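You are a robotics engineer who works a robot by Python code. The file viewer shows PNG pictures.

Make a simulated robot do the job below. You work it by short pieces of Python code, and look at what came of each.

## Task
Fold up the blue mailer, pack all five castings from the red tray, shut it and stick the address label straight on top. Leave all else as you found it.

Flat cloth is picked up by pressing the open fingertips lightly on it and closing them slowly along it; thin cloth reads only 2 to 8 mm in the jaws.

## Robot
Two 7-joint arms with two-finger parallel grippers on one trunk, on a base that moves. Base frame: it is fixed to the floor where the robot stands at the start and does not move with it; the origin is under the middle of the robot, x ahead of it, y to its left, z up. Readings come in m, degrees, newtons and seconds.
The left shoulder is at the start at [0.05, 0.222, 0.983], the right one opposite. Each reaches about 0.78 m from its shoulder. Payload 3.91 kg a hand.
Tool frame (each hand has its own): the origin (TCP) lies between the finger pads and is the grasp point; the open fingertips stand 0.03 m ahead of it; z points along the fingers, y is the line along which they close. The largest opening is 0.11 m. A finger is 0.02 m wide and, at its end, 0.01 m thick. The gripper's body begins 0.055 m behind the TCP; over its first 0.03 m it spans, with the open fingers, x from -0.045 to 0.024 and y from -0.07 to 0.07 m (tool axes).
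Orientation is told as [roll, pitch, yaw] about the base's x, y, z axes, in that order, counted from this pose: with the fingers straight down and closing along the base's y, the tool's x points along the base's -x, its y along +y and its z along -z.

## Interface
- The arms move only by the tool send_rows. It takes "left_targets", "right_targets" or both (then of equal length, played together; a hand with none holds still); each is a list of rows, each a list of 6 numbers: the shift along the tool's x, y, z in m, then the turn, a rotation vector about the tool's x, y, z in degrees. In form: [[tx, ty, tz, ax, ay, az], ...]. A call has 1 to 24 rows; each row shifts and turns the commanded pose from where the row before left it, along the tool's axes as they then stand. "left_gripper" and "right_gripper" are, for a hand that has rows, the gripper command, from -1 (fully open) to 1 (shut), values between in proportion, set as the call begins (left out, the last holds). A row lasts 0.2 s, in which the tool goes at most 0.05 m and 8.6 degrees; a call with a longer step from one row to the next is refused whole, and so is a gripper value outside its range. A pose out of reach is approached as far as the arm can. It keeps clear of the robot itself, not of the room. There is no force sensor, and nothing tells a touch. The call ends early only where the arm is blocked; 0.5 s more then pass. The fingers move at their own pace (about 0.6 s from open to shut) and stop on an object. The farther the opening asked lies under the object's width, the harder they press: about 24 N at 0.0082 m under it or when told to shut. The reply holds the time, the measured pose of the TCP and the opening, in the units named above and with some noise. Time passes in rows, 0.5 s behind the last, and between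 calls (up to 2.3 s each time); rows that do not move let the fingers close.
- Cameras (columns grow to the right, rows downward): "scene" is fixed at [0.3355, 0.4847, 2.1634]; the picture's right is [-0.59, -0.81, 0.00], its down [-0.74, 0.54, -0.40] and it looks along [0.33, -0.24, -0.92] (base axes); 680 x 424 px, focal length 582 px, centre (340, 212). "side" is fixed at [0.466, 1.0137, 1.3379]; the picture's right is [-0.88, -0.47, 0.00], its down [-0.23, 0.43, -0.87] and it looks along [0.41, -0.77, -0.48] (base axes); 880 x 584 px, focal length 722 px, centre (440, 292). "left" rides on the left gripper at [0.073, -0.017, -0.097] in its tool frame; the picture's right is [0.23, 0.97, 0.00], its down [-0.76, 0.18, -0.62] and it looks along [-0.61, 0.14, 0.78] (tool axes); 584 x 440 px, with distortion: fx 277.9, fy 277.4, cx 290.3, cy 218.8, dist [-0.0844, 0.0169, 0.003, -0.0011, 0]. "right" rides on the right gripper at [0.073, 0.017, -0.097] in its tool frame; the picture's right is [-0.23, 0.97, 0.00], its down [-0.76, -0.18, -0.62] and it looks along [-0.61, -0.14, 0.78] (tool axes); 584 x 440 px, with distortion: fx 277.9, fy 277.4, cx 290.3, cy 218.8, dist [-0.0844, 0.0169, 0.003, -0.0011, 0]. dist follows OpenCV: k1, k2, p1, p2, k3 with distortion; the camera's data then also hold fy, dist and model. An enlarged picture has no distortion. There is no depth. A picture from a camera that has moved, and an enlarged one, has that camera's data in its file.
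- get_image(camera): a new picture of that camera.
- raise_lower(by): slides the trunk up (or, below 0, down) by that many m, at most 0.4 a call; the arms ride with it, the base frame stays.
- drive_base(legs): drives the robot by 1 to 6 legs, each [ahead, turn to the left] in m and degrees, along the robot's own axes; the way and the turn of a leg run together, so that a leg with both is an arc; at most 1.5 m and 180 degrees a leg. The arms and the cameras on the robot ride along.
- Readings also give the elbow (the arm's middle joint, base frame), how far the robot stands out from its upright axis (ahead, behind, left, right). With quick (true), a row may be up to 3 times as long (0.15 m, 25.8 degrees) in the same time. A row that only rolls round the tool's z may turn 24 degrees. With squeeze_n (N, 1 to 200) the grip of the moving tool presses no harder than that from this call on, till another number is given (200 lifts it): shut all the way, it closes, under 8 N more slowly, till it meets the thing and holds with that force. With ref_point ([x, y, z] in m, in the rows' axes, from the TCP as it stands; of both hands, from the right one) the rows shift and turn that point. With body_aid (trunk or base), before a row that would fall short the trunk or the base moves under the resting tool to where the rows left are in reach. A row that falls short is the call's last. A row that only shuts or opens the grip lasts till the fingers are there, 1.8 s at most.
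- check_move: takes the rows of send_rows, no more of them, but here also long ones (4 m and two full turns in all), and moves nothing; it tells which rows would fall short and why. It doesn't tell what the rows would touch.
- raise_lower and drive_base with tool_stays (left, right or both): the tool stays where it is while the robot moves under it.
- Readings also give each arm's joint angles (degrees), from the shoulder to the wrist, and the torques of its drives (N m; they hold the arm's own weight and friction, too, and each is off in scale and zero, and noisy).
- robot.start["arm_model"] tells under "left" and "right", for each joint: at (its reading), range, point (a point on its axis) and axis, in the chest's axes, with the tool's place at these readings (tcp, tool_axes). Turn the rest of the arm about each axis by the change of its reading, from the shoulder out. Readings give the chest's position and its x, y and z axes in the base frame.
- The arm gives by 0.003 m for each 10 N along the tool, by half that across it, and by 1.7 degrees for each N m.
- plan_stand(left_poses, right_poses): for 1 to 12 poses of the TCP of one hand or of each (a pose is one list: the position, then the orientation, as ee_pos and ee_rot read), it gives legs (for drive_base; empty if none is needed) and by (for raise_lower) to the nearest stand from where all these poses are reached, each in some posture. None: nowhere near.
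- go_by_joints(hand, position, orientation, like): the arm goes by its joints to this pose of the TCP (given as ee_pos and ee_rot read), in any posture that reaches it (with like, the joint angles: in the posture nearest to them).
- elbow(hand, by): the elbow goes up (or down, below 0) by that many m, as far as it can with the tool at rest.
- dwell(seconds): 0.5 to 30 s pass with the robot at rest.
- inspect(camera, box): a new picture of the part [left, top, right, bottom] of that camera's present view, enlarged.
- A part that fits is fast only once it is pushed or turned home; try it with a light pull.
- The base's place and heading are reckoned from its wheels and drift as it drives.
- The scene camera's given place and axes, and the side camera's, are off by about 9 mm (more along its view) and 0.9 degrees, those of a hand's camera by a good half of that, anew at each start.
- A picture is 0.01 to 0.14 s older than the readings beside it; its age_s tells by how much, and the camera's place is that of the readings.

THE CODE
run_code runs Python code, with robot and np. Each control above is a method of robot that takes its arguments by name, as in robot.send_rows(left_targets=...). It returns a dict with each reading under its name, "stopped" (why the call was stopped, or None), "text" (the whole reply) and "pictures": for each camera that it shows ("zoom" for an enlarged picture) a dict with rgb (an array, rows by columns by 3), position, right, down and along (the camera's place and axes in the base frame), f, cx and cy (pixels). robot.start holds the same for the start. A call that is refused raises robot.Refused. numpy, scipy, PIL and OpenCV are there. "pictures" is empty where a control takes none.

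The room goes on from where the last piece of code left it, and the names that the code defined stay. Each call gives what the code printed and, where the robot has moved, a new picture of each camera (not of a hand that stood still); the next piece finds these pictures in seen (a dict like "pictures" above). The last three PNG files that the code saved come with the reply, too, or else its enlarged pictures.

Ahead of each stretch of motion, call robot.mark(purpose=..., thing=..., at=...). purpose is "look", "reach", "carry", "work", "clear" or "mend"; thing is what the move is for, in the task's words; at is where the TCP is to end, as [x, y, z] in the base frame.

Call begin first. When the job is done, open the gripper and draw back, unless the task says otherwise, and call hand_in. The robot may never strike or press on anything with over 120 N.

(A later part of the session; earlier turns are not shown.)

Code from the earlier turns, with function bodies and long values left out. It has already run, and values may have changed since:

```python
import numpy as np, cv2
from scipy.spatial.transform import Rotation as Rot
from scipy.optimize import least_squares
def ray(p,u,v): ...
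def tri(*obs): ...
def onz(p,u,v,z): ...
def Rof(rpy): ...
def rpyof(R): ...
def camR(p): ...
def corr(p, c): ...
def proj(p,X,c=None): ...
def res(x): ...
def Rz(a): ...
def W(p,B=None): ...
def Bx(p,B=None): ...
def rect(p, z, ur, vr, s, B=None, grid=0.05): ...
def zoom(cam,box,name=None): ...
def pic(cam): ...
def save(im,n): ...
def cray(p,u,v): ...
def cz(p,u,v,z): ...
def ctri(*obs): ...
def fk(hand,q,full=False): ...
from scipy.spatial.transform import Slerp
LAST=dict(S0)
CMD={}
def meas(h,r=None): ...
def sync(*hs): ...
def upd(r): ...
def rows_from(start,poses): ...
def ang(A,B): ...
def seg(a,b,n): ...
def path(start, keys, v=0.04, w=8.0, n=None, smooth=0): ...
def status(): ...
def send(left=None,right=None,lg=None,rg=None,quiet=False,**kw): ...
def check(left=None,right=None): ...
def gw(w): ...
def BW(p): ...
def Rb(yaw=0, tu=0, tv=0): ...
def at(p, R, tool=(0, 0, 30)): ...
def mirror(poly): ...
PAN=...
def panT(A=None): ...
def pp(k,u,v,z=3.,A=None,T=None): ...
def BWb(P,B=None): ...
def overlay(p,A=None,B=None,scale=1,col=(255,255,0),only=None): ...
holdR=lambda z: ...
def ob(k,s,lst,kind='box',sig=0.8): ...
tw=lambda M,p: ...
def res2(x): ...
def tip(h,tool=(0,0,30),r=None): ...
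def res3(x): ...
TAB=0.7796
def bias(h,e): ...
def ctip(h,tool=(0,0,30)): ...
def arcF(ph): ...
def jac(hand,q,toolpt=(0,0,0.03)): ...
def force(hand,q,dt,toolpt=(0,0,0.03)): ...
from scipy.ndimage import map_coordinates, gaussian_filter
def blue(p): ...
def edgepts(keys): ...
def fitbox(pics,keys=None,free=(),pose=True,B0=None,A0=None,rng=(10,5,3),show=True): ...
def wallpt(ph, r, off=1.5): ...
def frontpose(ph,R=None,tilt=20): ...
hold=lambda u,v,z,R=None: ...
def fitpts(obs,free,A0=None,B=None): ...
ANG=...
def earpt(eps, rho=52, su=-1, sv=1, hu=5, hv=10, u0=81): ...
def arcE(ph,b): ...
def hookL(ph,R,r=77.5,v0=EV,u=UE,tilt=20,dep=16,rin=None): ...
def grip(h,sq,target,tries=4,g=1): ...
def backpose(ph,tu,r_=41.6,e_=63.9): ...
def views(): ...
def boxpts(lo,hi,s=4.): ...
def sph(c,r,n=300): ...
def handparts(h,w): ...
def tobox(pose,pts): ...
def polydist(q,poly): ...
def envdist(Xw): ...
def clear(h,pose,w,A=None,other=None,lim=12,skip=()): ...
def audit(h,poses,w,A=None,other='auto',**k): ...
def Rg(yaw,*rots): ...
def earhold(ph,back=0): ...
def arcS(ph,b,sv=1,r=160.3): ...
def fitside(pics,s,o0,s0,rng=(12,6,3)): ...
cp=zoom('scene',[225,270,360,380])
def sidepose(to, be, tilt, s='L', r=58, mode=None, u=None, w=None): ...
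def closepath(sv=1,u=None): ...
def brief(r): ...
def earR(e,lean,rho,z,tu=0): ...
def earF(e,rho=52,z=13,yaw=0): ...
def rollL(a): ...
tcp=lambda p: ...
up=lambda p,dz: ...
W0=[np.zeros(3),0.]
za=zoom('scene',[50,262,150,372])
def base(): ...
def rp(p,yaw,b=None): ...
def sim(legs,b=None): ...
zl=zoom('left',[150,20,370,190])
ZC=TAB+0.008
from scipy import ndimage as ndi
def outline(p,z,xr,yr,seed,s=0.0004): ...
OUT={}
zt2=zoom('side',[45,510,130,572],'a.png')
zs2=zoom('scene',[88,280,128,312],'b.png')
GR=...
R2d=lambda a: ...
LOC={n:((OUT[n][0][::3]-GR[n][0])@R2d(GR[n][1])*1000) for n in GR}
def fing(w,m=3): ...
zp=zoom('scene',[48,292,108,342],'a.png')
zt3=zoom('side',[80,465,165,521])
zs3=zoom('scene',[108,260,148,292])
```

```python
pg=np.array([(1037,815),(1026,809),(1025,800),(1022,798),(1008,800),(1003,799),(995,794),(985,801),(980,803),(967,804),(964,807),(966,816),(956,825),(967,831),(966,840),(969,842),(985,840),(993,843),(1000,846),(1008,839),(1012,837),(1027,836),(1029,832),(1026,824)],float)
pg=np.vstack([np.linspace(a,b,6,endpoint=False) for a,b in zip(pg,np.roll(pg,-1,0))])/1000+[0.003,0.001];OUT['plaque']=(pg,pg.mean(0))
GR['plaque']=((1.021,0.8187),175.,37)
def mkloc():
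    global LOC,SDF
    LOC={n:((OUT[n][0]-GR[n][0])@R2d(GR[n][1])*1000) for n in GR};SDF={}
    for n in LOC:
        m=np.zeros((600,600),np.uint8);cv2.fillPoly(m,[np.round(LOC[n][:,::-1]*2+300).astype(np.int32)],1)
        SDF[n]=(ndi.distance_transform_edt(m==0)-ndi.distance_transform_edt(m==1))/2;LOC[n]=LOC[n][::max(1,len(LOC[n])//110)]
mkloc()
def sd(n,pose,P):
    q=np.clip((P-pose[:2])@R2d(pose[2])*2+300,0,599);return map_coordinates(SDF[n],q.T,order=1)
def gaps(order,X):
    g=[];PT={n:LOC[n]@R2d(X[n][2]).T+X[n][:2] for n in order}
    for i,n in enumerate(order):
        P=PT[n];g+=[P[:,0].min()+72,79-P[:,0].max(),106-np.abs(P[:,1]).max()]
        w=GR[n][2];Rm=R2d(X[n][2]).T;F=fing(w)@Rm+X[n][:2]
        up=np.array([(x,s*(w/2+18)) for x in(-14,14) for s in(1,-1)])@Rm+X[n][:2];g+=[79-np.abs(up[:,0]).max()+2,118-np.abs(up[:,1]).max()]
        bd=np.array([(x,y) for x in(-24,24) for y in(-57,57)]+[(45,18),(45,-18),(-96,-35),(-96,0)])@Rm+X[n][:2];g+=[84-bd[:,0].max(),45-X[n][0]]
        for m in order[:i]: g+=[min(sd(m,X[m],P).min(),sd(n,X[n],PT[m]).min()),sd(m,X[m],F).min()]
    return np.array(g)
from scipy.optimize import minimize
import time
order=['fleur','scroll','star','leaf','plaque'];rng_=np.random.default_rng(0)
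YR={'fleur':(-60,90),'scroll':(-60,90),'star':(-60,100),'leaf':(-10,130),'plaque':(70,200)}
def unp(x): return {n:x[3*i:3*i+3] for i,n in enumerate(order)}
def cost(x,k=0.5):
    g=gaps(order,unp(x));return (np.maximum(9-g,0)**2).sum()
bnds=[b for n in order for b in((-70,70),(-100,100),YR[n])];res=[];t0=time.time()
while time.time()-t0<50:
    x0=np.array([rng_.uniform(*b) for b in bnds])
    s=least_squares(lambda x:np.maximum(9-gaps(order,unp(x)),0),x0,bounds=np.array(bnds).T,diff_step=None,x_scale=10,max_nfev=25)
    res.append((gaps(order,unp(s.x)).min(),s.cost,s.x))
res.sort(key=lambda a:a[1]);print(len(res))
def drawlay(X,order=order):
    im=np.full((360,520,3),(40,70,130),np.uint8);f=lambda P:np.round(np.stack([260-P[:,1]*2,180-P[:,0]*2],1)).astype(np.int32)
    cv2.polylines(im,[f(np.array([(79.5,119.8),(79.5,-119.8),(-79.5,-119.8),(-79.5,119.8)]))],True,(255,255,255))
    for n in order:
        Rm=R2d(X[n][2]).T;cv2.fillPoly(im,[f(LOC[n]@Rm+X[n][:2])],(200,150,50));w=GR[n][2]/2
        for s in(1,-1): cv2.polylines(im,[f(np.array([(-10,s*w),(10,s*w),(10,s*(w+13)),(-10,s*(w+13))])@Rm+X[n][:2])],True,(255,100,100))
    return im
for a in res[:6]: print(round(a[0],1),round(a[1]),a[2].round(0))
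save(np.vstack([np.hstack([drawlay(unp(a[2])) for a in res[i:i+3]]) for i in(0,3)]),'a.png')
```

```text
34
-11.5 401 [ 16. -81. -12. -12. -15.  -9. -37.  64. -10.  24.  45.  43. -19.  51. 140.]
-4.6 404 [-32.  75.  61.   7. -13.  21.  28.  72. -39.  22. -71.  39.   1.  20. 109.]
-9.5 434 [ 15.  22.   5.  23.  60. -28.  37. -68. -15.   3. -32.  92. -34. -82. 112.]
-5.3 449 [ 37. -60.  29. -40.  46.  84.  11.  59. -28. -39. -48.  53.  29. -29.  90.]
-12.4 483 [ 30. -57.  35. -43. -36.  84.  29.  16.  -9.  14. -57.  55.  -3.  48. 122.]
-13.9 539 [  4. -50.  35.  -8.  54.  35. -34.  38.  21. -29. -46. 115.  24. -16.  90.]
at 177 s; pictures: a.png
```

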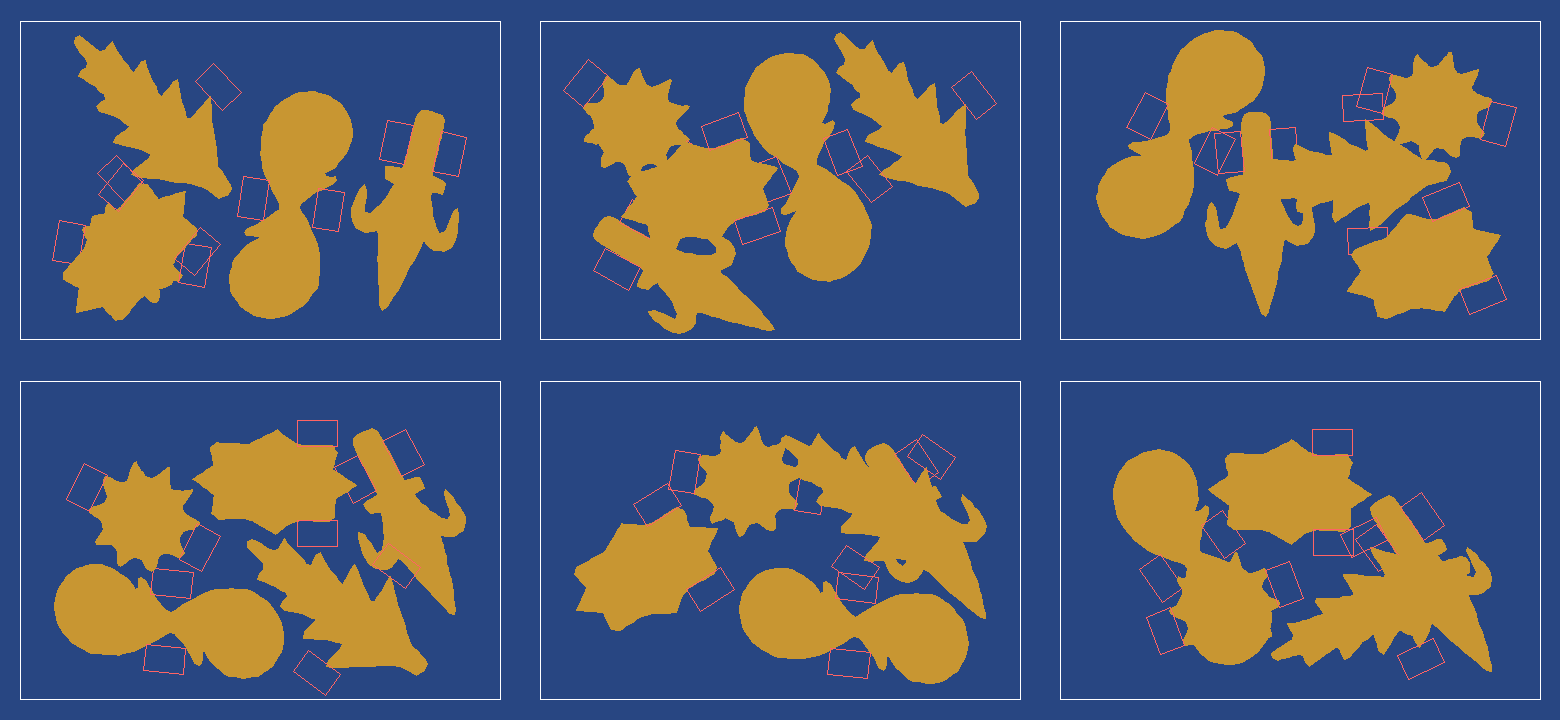

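```python
def anneal(order,YR,fixed={},N=500,steps=1300,seed=0,M=8):
    rg=np.random.default_rng(seed);K=len(order)
    L={n:LOC[n][::max(1,len(LOC[n])//44)].astype(np.float32) for n in order};S={n:SDF[n].astype(np.float32) for n in order}
    FG={n:np.array([(x,s*y) for s in(1,-1) for x in(-10.5,0,10.5) for y in(GR[n][2]/2+3,GR[n][2]/2+13)],np.float32) for n in order}
    UP={n:np.array([(x,s*(GR[n][2]/2+18)) for x in(-14,14) for s in(1,-1)],np.float32) for n in order}
    BD=np.array([(x,y) for x in(-24,24) for y in(-57,57)]+[(45,18),(45,-18),(-96,-35),(-96,0)],np.float32)
    def tf(P,x):
        a=np.radians(x[:,2:3]);c,s=np.cos(a),np.sin(a);return x[:,0:1]+c*P[:,0]-s*P[:,1],x[:,1:2]+s*P[:,0]+c*P[:,1]
    def look(n,x,UV):
        a=np.radians(x[:,2:3]);c,s=np.cos(a),np.sin(a);du=UV[0]-x[:,0:1];dv=UV[1]-x[:,1:2]
        return S[n][np.clip((c*du+s*dv)*2+300.5,0,599).astype(int),np.clip((c*dv-s*du)*2+300.5,0,599).astype(int)]
    pen=lambda g:np.maximum(M-g,0)**2
    def e1(i,X,xi):
        n=order[i];P=tf(L[n],xi);U=tf(UP[n],xi);F=tf(FG[n],xi)
        e=pen(P[0].min(1)+72)+pen(81-P[0].max(1))+pen(108-np.abs(P[1]).max(1))+pen(82-np.abs(U[0]).max(1))+pen(119-np.abs(U[1]).max(1))+pen(86-tf(BD,xi)[0].max(1))+pen(48-xi[:,0])
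        for j,m in enumerate(order):
            if j==i: continue
            a=look(m,X[:,j],P);b=look(n,xi,tf(L[m],X[:,j]));e=e+pen(np.minimum(a.min(1),b.min(1)))+3*((a<0).sum(1)+(b<0).sum(1))
            e=e+pen((look(m,X[:,j],F) if j<i else look(n,xi,tf(FG[m],X[:,j]))).min(1)+3)
        return e
    lo=np.array([(-70,-100,YR[n][0]) for n in order],np.float32);hi=np.array([(70,100,YR[n][1]) for n in order],np.float32)
    X=rg.uniform(lo,hi,(N,K,3)).astype(np.float32)
    for n,x in fixed.items(): X[:,order.index(n)]=x
    fr=[i for i,n in enumerate(order) if n not in fixed]
    for t in range(steps):
        f=t/steps;T=150*(0.1/150)**f;i=fr[t%len(fr)]
        x=np.clip(X[:,i]+rg.normal(size=(N,3))*np.array([1,1,1.5])*(25*(0.5/25)**f)*rg.choice([0.4,1,2.5],(N,1)),lo[i],hi[i]).astype(np.float32)
        ok=e1(i,X,x)-e1(i,X,X[:,i])<-T*np.log(rg.random(N));X[ok,i]=x[ok]
    E=sum(e1(i,X,X[:,i]) for i in range(K));o=np.argsort(E);return X[o],E[o]
t0=time.time();X_,E_=anneal(order,YR);print(time.time()-t0,E_[:12].round())
for x in X_[:6]: print(gaps(order,unp(x.ravel().astype(float))).min().round(1),x.ravel().round(0))
save(np.vstack([np.hstack([drawlay(unp(x.ravel())) for x in X_[i:i+3]]) for i in(0,3)]),'a.png')
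```

```text
39.4772002696991 [ 4.  5. 18. 19. 23. 24. 26. 27. 29. 30. 31. 36.]
2.4 [-22.   5.  64.  14. -78.   5. -38.  65. -21.  22.  57.  39.  22. -36.  90.]
3.6 [-21. -21. -58.  16.  77.   5. -37. -66.  36.  23. -68.  41.  21.  -5.  91.]
3.6 [-22.   2.  62.  10. -79.   5.  29.  68.   1.  24.  -2.  39. -37.  38.  90.]
1.2 [-23.  35.  63.  -0.  79.   4. -39. -65. -20.  24.  11.  40.  21. -81.  88.]
3.2 [-18. -32.  58.  -6.  80.   3. -33.  25.  50.  23. -68.  40.  19.  -9.  72.]
-0.6 [-20.  31. -55. -41. -43.  90.  21. -74.  91.  23. -16.  40.  17.  44.  70.]
at 177 s; pictures: a.png
```

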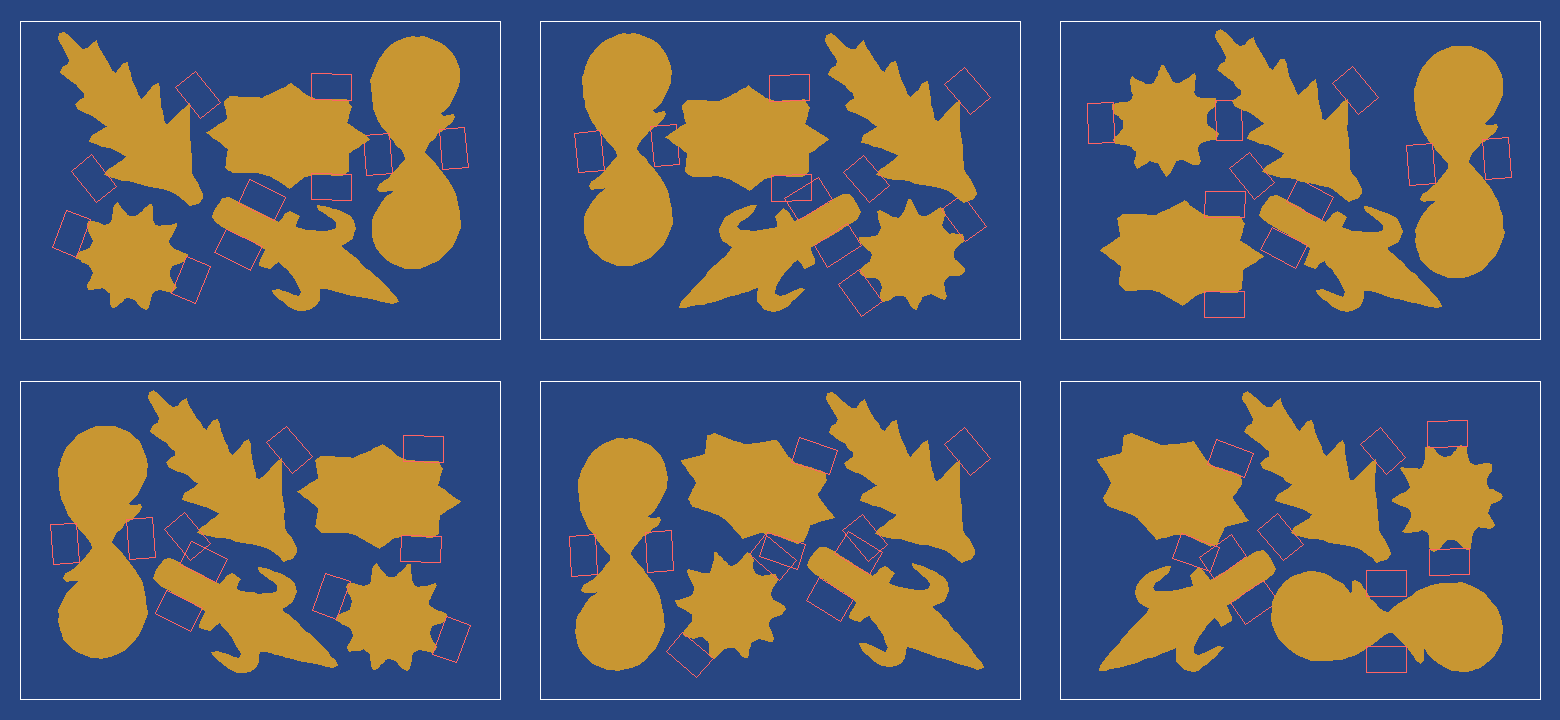

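```python
def shoulder(h,b=None,cz_=None):
    c,hd=b or base();return c+Rz(hd)@[0.05,0.222 if h=='left' else -0.222,0]+[0,0,cz_ or LAST['chest position'][2]]
def elbowat(h,pose,dz=0.03,b=None,cz_=None):
    S=shoulder(h,b,cz_);Wr=pose[0]-pose[1][:,2]*0.19;d=np.linalg.norm(Wr-S);e=(Wr-S)/d
    a=(0.299**2-0.289**2+d*d)/(2*d);r=np.sqrt(max(0.299**2-a*a,1e-6));o=np.cross([0,0,1],e);o/=np.linalg.norm(o);u=np.cross(e,o);o*=1 if h=='left' else -1
    s=np.clip((dz-a*e[2])/(r*u[2]),-0.7,0.7);return S,S+a*e+r*(np.sqrt(1-s*s)*o+s*u),Wr,d
def armclear(h,pose,A=None,dz=0.03,b=None,cz_=None):
    S,E,Wr,d=elbowat(h,pose,dz,b,cz_);X=np.vstack([np.linspace(E,Wr,25),np.linspace(S,E,12)]);rad=np.r_[np.linspace(55,40,25),np.full(12,55)]
    X=np.array([(Bx(x)-[0,0,TAB])*1000 for x in X]);T=panT(A);best=(999,'')
    for k in('lid','tuck','dL','dR'):
        q=(X-T[k][:3,3])@T[k][:3,:3];dd=np.hypot(polydist(q[:,:2],PAN[k][3]),np.abs(q[:,2]-1.5))-rad;best=min(best,(round(dd.min()),k))
    az=np.degrees(np.arctan2(*(Wr-E)[1::-1]));return best,round(d,3),round(az)
print(elbowat('left',meas('left'),-0.045),LAST['left_elbow'])
for x in X_[:4]:
    print([(n,)+armclear('left',at((*p[:2],5.5),Rb(p[2]))) for n,p in zip(order,x)])
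print(robot.check_move(left_targets=[[0.0,0.0,0.1,0,0,0]])['text'])
```

```text
(array([0.4464, 0.6338, 1.1081]), array([0.4287, 0.9289, 1.0631]), array([0.6594, 0.81  , 1.1903]), np.float64(0.28836284218578956)) [0.4272, 0.9273, 1.0638]
[('fleur', (37, 'tuck'), np.float64(0.474), -91), ('scroll', (47, 'lid'), np.float64(0.562), -67), ('star', (52, 'tuck'), np.float64(0.414), -102), ('leaf', (16, 'tuck'), np.float64(0.441), -90), ('plaque', (28, 'tuck'), np.float64(0.525), -75)]
[('fleur', (42, 'tuck'), np.float64(0.499), -86), ('scroll', (24, 'tuck'), np.float64(0.421), -93), ('star', (75, 'tuck'), np.float64(0.538), -78), ('leaf', (38, 'lid'), np.float64(0.556), -67), ('plaque', (16, 'tuck'), np.float64(0.497), -81)]
[('fleur', (37, 'tuck'), np.float64(0.477), -90), ('scroll', (51, 'lid'), np.float64(0.562), -67), ('star', (13, 'tuck'), np.float64(0.435), -90), ('leaf', (14, 'tuck'), np.float64(0.495), -81), ('plaque', (45, 'tuck'), np.float64(0.44), -98)]
[('fleur', (38, 'tuck'), np.float64(0.446), -95), ('scroll', (36, 'dL'), np.float64(0.413), -97), ('star', (75, 'tuck'), np.float64(0.537), -78), ('leaf', (12, 'tuck'), np.float64(0.483), -83), ('plaque', (40, 'lid'), np.float64(0.567), -65)]
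every row is in reach
at 177 s; pictures: scene, side
```

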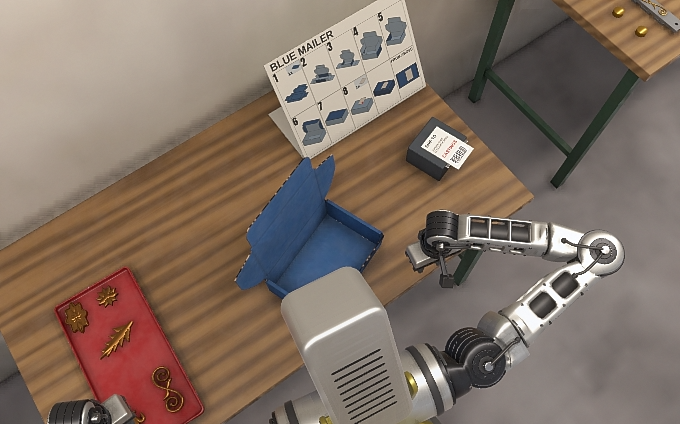

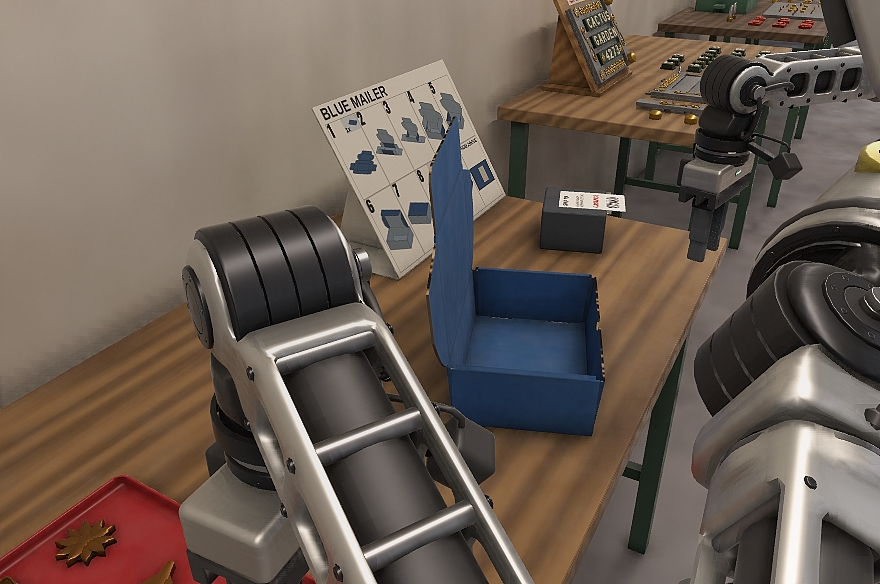

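```python
LAY={n:np.array(p,float) for n,p in zip(order,X_[0])}
def wp(x,y,z,yaw,tilt=0,az=0):
    # fingertip centre at world (x,y), z mm above the table; top of the hand leaned back (against azimuth az) by tilt
    R=Rz(az)@Rot.from_euler('y',-tilt,degrees=True).as_matrix()@Rz(-az)@Rof([0,0,yaw]);return (np.array([x,y,TAB+z/1000])-R[:,2]*0.03,R)
zl0=zl
pre=wp(0.741,0.8275,38,1)
p1=path(CMD['left'],[wp(0.725,0.825,85,1),pre],v=0.035,smooth=8);check(left=p1)
robot.mark(purpose="reach",thing="fleur casting",at=list(map(float,wp(0.743,0.8275,6.5,1)[0])))
r=send(left=p1)
pl=pic('left');zl=zoom('left',[170,0,420,200]);save(zl['rgb'],'b.png')
a=rect(zl,TAB+0.012,(0.645,0.785),(0.775,0.885),0.0002,W0,grid=0.01);b=rect(zl0,TAB+0.012,(0.645,0.785),(0.775,0.885),0.0002,W0,grid=0.01)
save(np.hstack([a,b]),'a.png')
```

```text
left every row is in reach
  > left joints allow a turn about the tool's z of: [10.0, -320.0]
left box mm [191.8 533.7  66. ] err [ 0.1 -1.4 -2. ] rot err 0.4 w 33.8 q [  94  101 -108  112  -96   78 -154]
right box mm [-220.7  -96.9  169.4] err [-0.1  0.   0.1] rot err 0.0 w 34.2 q [ 118   78 -112  138  -82   90 -121]
chest [0.346, 0.4275, 1.1058] t 178.3
at 178 s; pictures: scene, left, side, b.png, a.png
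```

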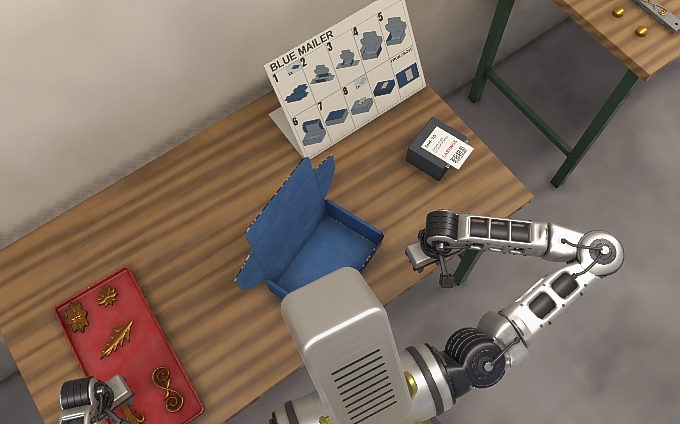

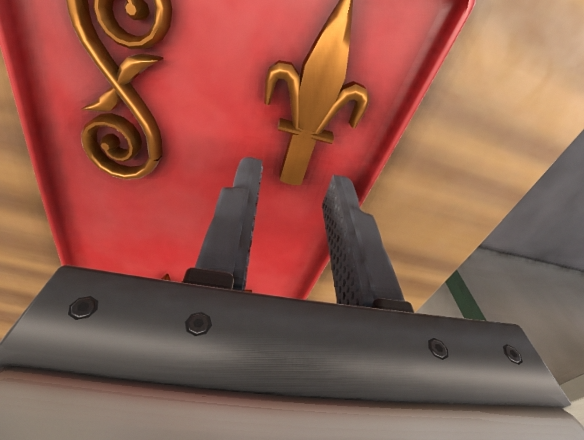

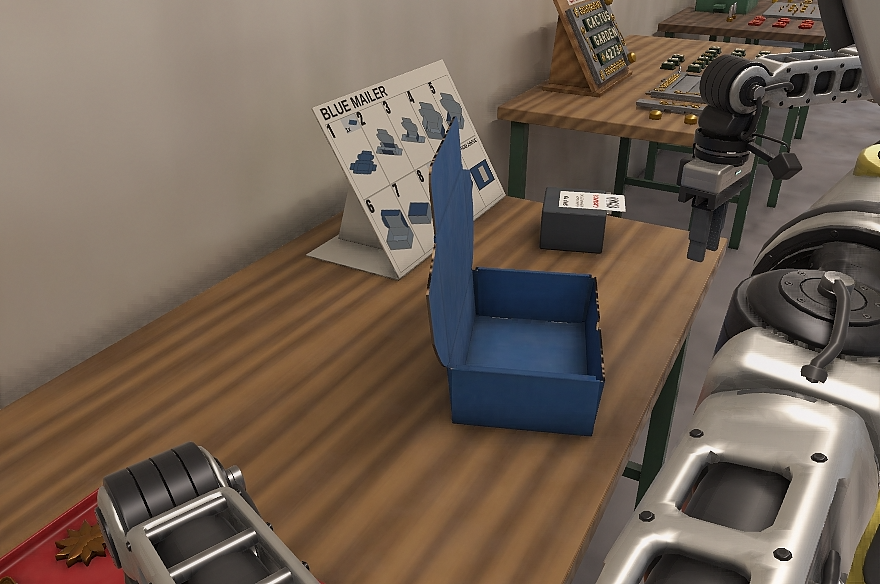

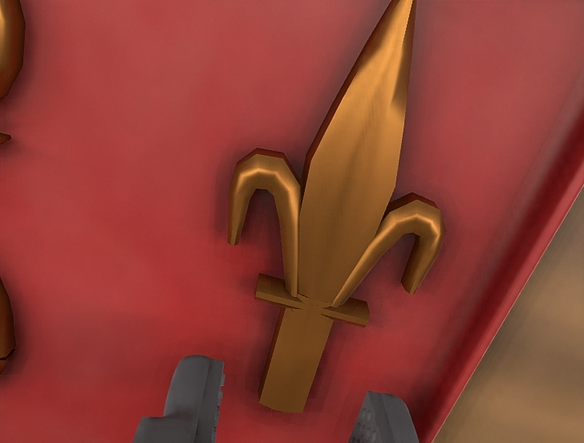

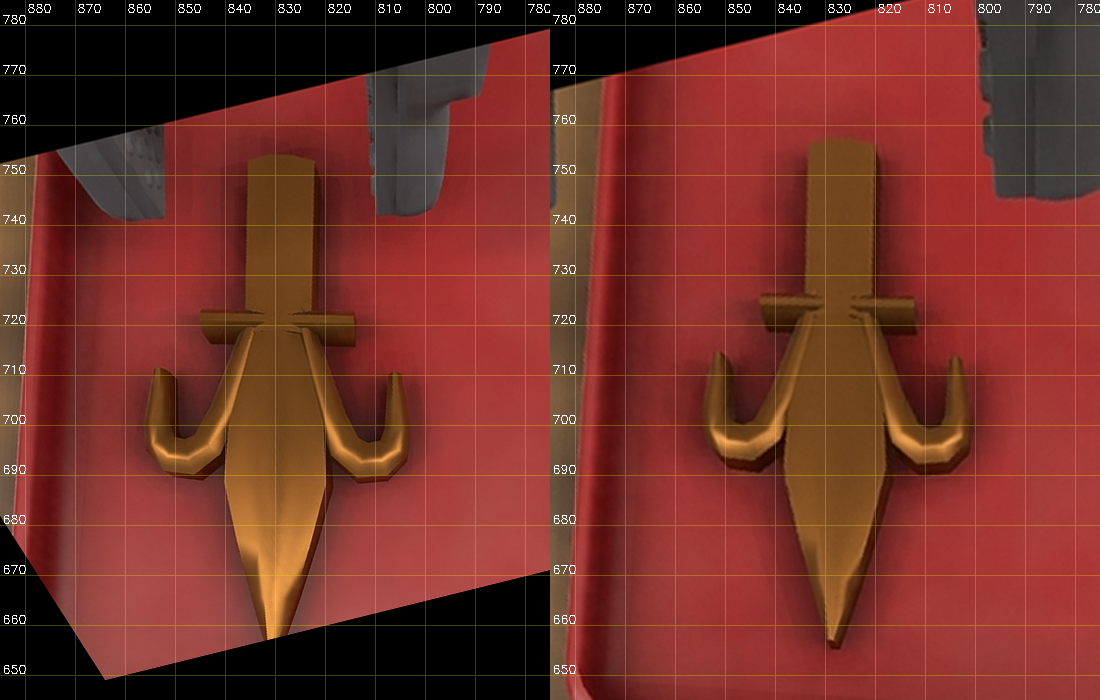

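```python
def carrypath(start,n,yaw0,z=7.5,R_end=None,mid=(0.675,0.47),v=0.042):
    u,v_,yb=LAY[n];Re=Rb(yb) if R_end is None else R_end;end=at((u,v_,z),Re);sl=Slerp([0,1],Rot.from_matrix([start[1],Re]));Rf=lambda f:sl([f]).as_matrix()[0]
    t0=start[0]+start[1][:,2]*0.03;P_=lambda p,f:(np.array(p)-Rf(f)[:,2]*0.03,Rf(f));m=np.array([*mid,TAB+0.125])
    d=(m-t0);d[2]=0
    ks=[P_(t0+[0,0,0.028],0),P_(t0+d*0.15+[0,0,0.075],0.12),P_(m-d*0.35-[0,0,0.005],0.5),P_(m,0.75),at((u*0.5-14,v_+22,118),Rf(0.96)),at((u,v_,88),Re),at((u,v_,32),Re)]
    return path(start,ks,v=v,w=8.2,smooth=10)+[at((u,v_,z+9),Re),at((u,v_,z+2),Re),end]
def objclear(n,poses,Rpick_yaw,zb=-4,zt=8):
    # least gap between the held casting and the box's panels, row by row
    T=panT(ANG);out=[]
    for p,R in poses:
        loc=np.vstack([np.c_[-LOC[n][::3,0],LOC[n][::3,1],np.full(len(LOC[n][::3]),30-z)] for z in(zb,zt)]);X=tobox((p,R),loc);b=999
        for k in('F','B','lid','dL','oL','iL','sL','iR'):
            q=(X-T[k][:3,3])@T[k][:3,:3];b=min(b,np.hypot(polydist(q[:,:2],PAN[k][3]),np.maximum(np.abs(q[:,2]-1.5)-1.5,0)).min())
        out.append(round(b))
    return out
G=wp(0.7385,0.8288,7.5,0.5)
GR['fleur']=((0.7405+0.002,0.8275),1.0,14.5);mkloc()
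r=send(left=[wp(0.7388,0.8288,18,0.5),wp(0.7385,0.8288,9.5,0.5),G],quiet=True);print(tip('left')[2])
r=send(left=[G],lg=1,squeeze_n=200)
cp=carrypath(G,'fleur',0.5);print(len(cp));audit('left',cp,14.5,ANG,lim=12,skip=('base',));print(objclear('fleur',cp,0));print([armclear('left',p)[0][0] for p in cp]);check(left=cp[:24])
```

```text
13.300182770266344
  > left joints allow a turn about the tool's z of: [10.0, -320.0] | stopped in row 1 (left hand): the arm was blocked; the commanded pose is now the measured one
STOPPED stopped in row 1 (left hand): the arm was blocked; the commanded pose is now the measured one
left box mm [191.  534.6  43.2] err [ 1.3 -2.6  5.7] rot err 0.0 w 18.0 q [  90   99 -109  110  -97   72 -154]
right box mm [-220.1  -97.3  168.9] err [ 0.6 -0.4 -0.4] rot err 0.0 w 34.2 q [ 119   78 -114  138  -83   89 -121]
chest [0.345, 0.427, 1.1115] t 179.8
Traceback (most recent call last):
  File "code98", line 20, in <module>
    r=send(left=[G],lg=1,squeeze_n=200)
  File "code10", line 59, in send
    print('STOPPED',r['stopped']);status();raise RuntimeError('stopped')
                                           ^^^^^^^^^^^^^^^^^^^^^^^^^^^^^
RuntimeError: stopped
at 180 s; pictures: scene, left, side
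```

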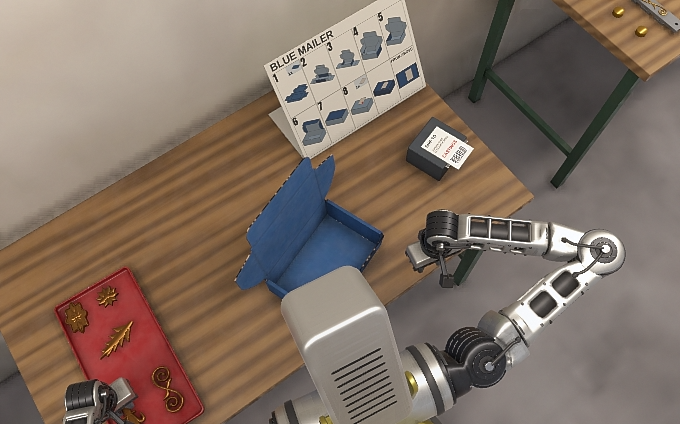

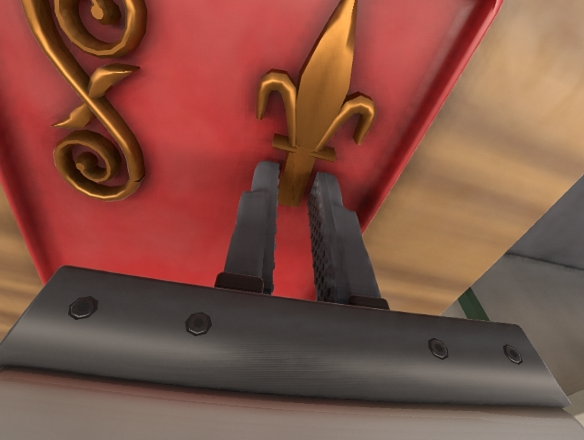

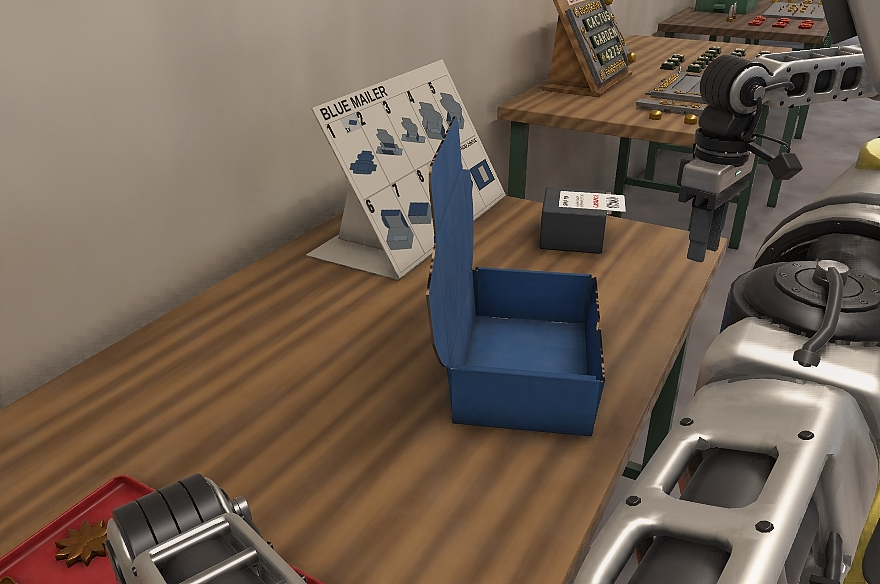

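```python
print(LAST['text'] if 'text' in LAST else LAST)
sync('left')
zl2=zoom('left',[220,100,400,240],'b.png');zl3=zoom('left',[170,0,420,220])
a=rect(zl3,TAB+0.012,(0.645,0.785),(0.775,0.885),0.0002,W0,grid=0.01);b=rect(zl,TAB+0.012,(0.645,0.785),(0.775,0.885),0.0002,W0,grid=0.01)
save(np.hstack([a,b]),'a.png')
```

```text
clock: 179.8
left_ee_pos: [0.7406, 0.8268, 0.8228]
left_ee_rot: [0.0, 0.0, 0.5]
left_width: 0.018
left_joint angles: [90.1, 99.4, -109.4, 110.2, -96.9, 71.9, -154.0]
left_joint torques: [2.5, 0.27, 4.77, -0.3, -0.11, -0.18, -0.11]
left_elbow: [0.4878, 0.9281, 1.1068]
right_ee_pos: [0.5616, 0.0945, 0.9485]
right_ee_rot: [0.1, 0.1, -13.6]
right_width: 0.0342
right_joint angles: [118.6, 78.2, -113.5, 138.4, -82.6, 88.7, -121.0]
right_joint torques: [6.87, -3.19, 5.39, -1.09, -0.01, 0.05, 0.01]
right_elbow: [0.346, -0.0973, 1.1434]
left joints allow a turn about the tool's z of: [10.0, -320.0]
trunk travel left (down, up): [-0.353, 0.129]
robot x, y, heading: [0.3458, 0.4297, -13.6]
stands out: [0.339, 0.293, 0.573, 0.574]
chest position: [0.345, 0.427, 1.1115]
chest axes: [[0.972, -0.2349, 0.0002], [0.2349, 0.972, 0.0003], [-0.0003, -0.0003, 1.0]]
stopped in row 1 (left hand): the arm was blocked; the commanded pose is now the measured one
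at 180 s; pictures: b.png, a.png
```

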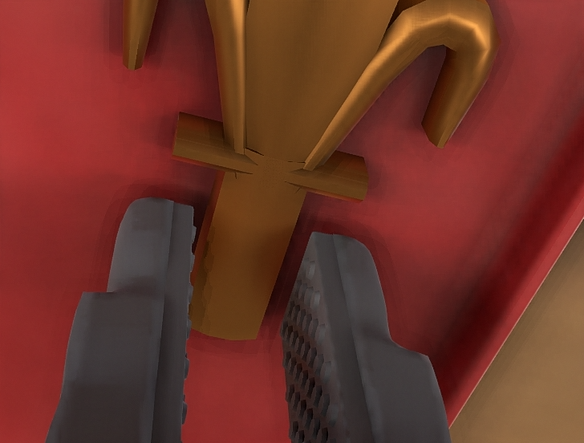

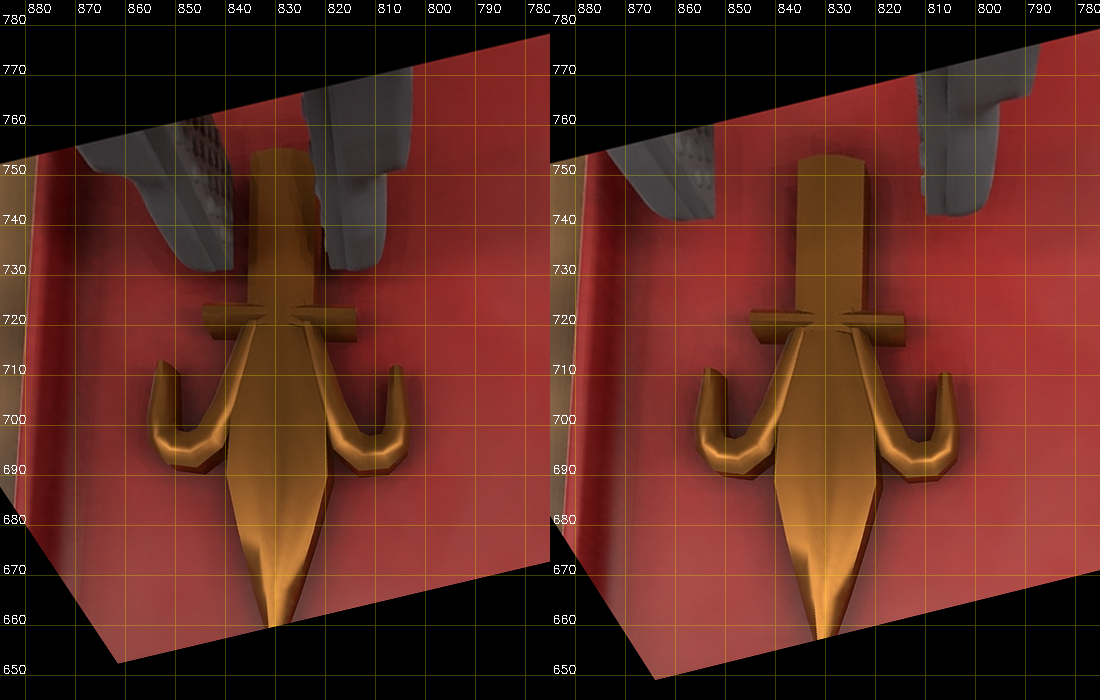

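```python
G=wp(0.705,0.8293,7,0.5)
robot.mark(purpose="mend",thing="grip on the fleur casting",at=list(map(float,G[0])))
r=send(left=[wp(0.735,0.828,19,0.5),wp(0.718,0.829,21,0.5),wp(0.706,0.8293,18,0.5),wp(0.705,0.8293,10,0.5),G],lg=gw(61))
print(tip('left')[2])
zl3=zoom('left',[160,60,440,270],'a.png')
```

```text
> left joints allow a turn about the tool's z of: [10.0, -320.0]
left box mm [157.8 547.8  38. ] err [-0.4 -0.9  1. ] rot err 0.1 w 61.6 q [  88  106 -109  117 -100   70 -153]
right box mm [-219.8  -97.1  169.1] err [ 0.9 -0.2 -0.2] rot err 0.0 w 34.2 q [ 119   78 -114  138  -83   89 -121]
chest [0.3452, 0.4272, 1.1116] t 181.1
8.000045692601375
at 181 s; pictures: scene, left, side, a.png
```

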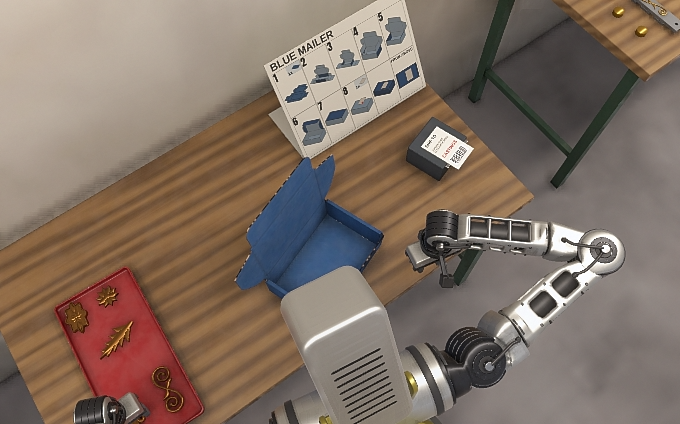

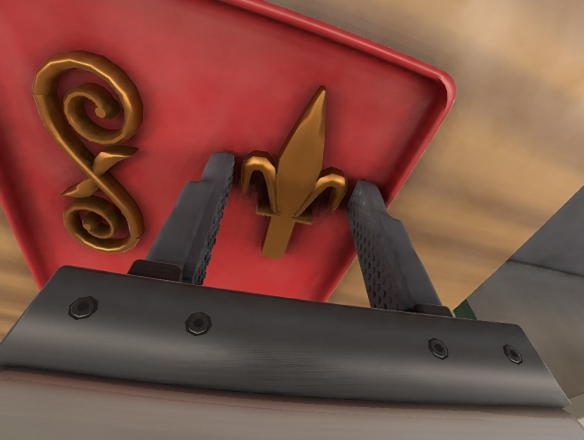

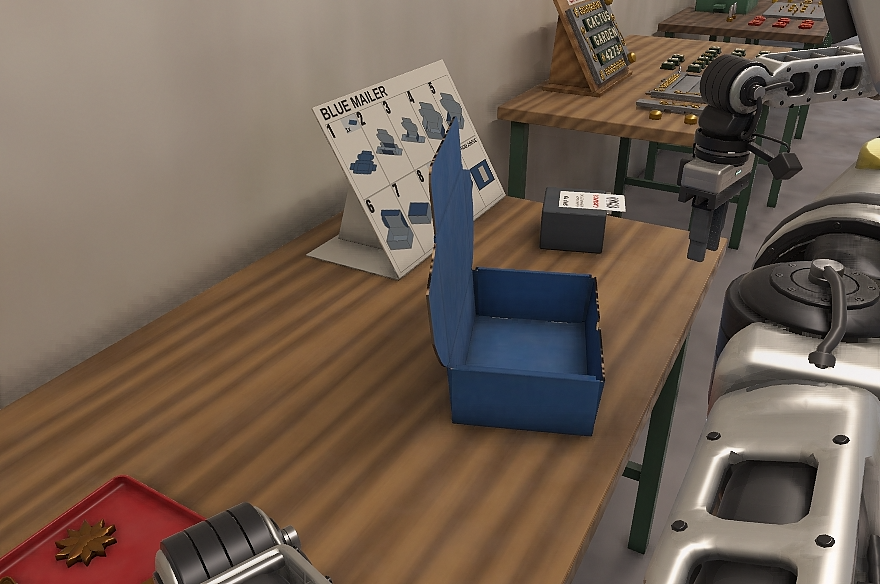

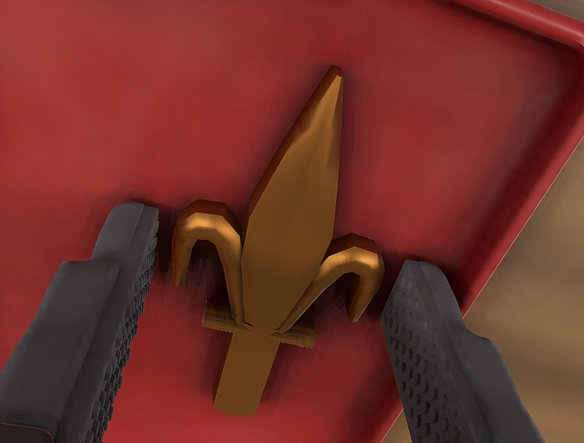

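```python
G=wp(0.705,0.8293,6.2,0.5)
robot.mark(purpose="reach",thing="fleur casting",at=list(map(float,G[0])))
r=send(left=[G,G],lg=1,squeeze_n=200)
from scipy.spatial import ConvexHull
def hull(o):
    h=o[ConvexHull(o).vertices];h=np.vstack([h,h[:1]]);s=np.r_[0,np.cumsum(np.linalg.norm(np.diff(h,axis=0),axis=1))];t=np.linspace(0,s[-1],220,endpoint=False)
    return np.stack([np.interp(t,s,h[:,0]),np.interp(t,s,h[:,1])],1)
RAW=dict(OUT)
OUT={n:(hull(o+(np.array([-0.002,0.001]) if n in('fleur','scroll') else 0)),c) for n,(o,c) in RAW.items()}
GR={'fleur':((0.705,0.829),0.5,53),'scroll':((0.720,0.7295),-3.,45),'leaf':((0.8975,0.7585),107.5,54),'star':((1.0026,0.7374),32,51),'plaque':((1.0,0.821),175.,51)}
mkloc()
for n in LOC:
    L=LOC[n];m=np.abs(L[:,0])<10.5;print(n,L.min(0).round(),L.max(0).round(),L[m,1].min().round(1),L[m,1].max().round(1))
YR={'fleur':(-60,100),'scroll':(-60,100),'star':(-60,100),'leaf':(-10,170),'plaque':(60,200)}
t0=time.time();X_,E_=anneal(order,YR,N=450,steps=1300,M=6);print(time.time()-t0,E_[:12].round())
for x in X_[:6]: print(gaps(order,unp(x.ravel().astype(float))).min().round(1),x.ravel().round(0),[armclear('left',at((*p[:2],5.5),Rb(p[2])))[0][0] for p in x])
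save(np.vstack([np.hstack([drawlay(unp(x.ravel())) for x in X_[i:i+3]]) for i in(0,3)]),'a.png')
```

```text
> left joints allow a turn about the tool's z of: [10.0, -320.0]
left box mm [158.  549.2  38.7] err [-0.3  0.4  2.5] rot err 0.1 w 53.8 q [  88  106 -109  116 -100   70 -153]
right box mm [-220.   -97.1  169. ] err [ 0.7 -0.2 -0.3] rot err 0.0 w 34.2 q [ 118   78 -114  138  -83   89 -121]
chest [0.345, 0.4271, 1.1117] t 181.9
fleur [-50. -27.] [53. 27.] -26.8 27.2
scroll [-59. -23.] [57. 23.] -22.5 22.3
leaf [-43. -27.] [67. 28.] -27.5 28.4
star [-27. -26.] [29. 26.] -26.4 26.3
plaque [-40. -26.] [41. 26.] -26.2 26.0
35.758723735809326 [ 3.  5. 11. 16. 19. 20. 22. 23. 24. 25. 26. 28.]
2.4 [ 19.  -9.  20. -36.  44.  90.  32. -68. -27.  24.  55.  42. -33. -67. 127.] [19, 46, 29, 14, 74]
2.5 [ 25. -69.  36. -36. -39.  90.  29.  69.  33.  25.   1.  42. -33.  66. 131.] [36, 57, 14, 14, 50]
1.9 [ 29.   1.  33.  19.  71. -13. -39. -54.  29.  22. -68.  37. -34.  22. 124.] [11, 21, 68, 39, 43]
-2.4 [ 29.   8.  33.  15.  72.  -2. -32.  20. -60.  25. -71.  42. -35. -47. 132.] [10, 24, 42, 36, 61]
1.8 [-33.  60.  50.  18.   4.  -1.  31.  68.  24.  26. -71.  43. -34. -52. 128.] [48, 17, 12, 35, 64]
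2.0 [ 24. -67.  27.  18.  74.  -1. -37. -50. -23.  25.  -2.  42. -34.  19. 127.] [37, 22, 64, 14, 43]
at 182 s; pictures: scene, left, side, a.png
```

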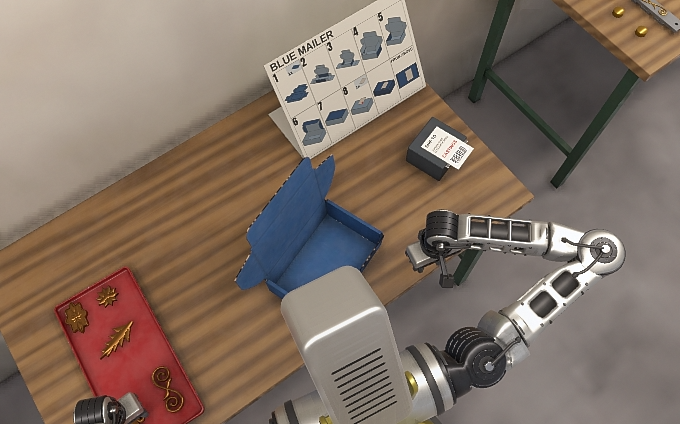

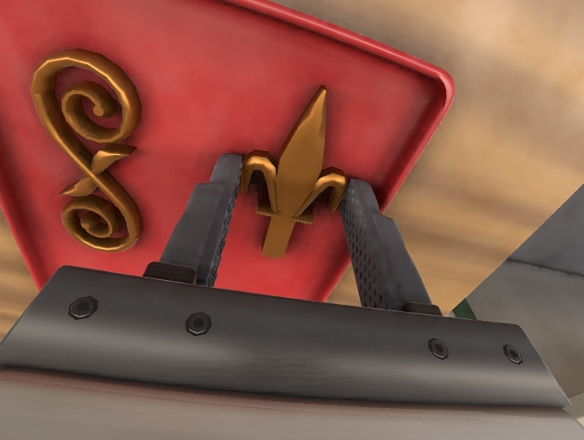

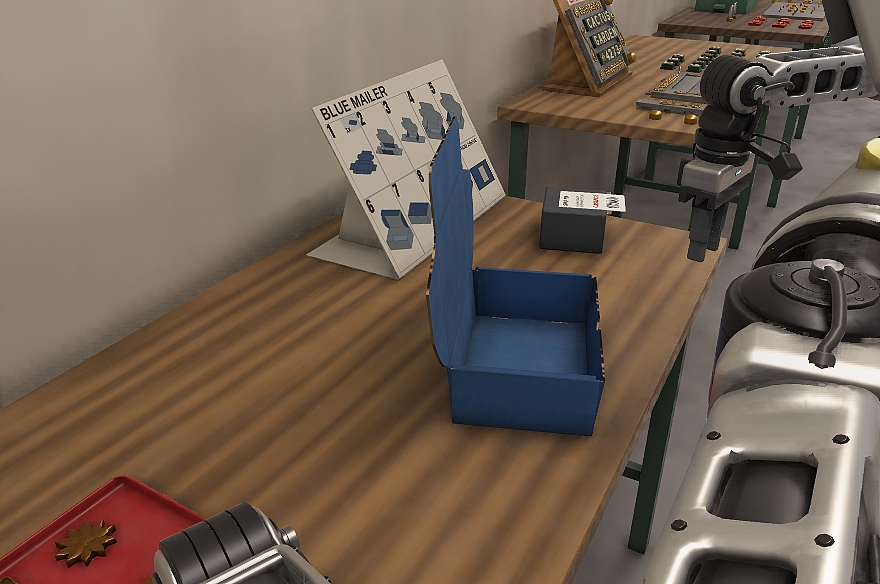

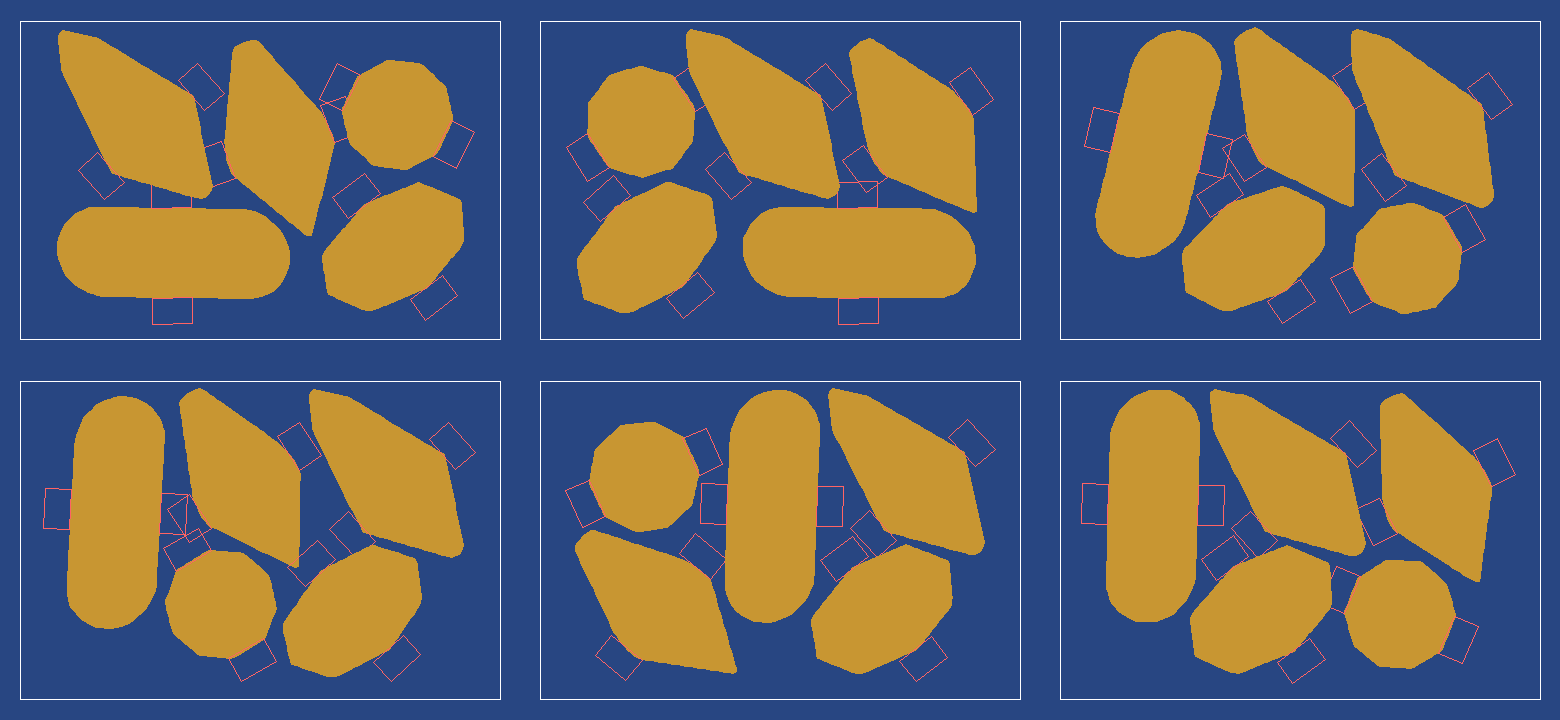

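```python
LAY={n:np.array(p,float) for n,p in zip(order,X_[0])};print(LAY)
def carry1(start,n,R_end=None,mid=(0.672,0.46),v=0.042,zend=80):
    u,v_,yb=LAY[n];Re=Rb(yb) if R_end is None else R_end;sl=Slerp([0,1],Rot.from_matrix([start[1],Re]));Rf=lambda f:sl([f]).as_matrix()[0]
    t0=start[0]+start[1][:,2]*0.03;P_=lambda p,f:(np.array(p)-Rf(f)[:,2]*0.03,Rf(f));m=np.array([*mid,TAB+0.125])
    d=(m-t0);d[2]=0
    ks=[P_(t0+[0,0,0.028],0),P_(t0+d*0.15+[0,0,0.075],0.12),P_(m-d*0.35-[0,0,0.005],0.5),P_(m,0.75),at((u*0.5-14,v_+26,120),Rf(0.96)),at((u,v_+3,102),Re),at((u,v_,zend),Re)]
    return [P_(t0+[0,0,0.008],0)]+path(P_(t0+[0,0,0.008],0),ks,v=v,w=8.2,smooth=8)
def review(n,cp,w):
    print(len(cp));audit('left',cp,w,ANG,lim=12,skip=('base',));print('casting',objclear(n,cp,0));print('arm',[armclear('left',p)[0][0] for p in cp]);check(left=cp[:24])
cp=carry1(G,'fleur',zend=60);review('fleur',cp,54)
```

```text
{'fleur': array([19.2705, -8.7484, 19.9761]), 'scroll': array([-36.2778,  44.1943,  90.2072]), 'star': array([ 32.3555, -68.2368, -26.6545]), 'leaf': array([24.3809, 54.676 , 41.7223]), 'plaque': array([-33.0345, -67.4113, 127.1683])}
18
  left 0 f+/tray:0 f-/tray:0
casting [366, 341, 306, 269, 231, 194, 158, 124, 95, 71, 51, 37, 37, 36, 41, 41, 20, 15]
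arm [329, 319, 295, 266, 234, 206, 181, 160, 142, 131, 115, 94, 76, 60, 48, 40, 23, 17]
left every row is in reach
at 182 s; pictures: scene, side
```

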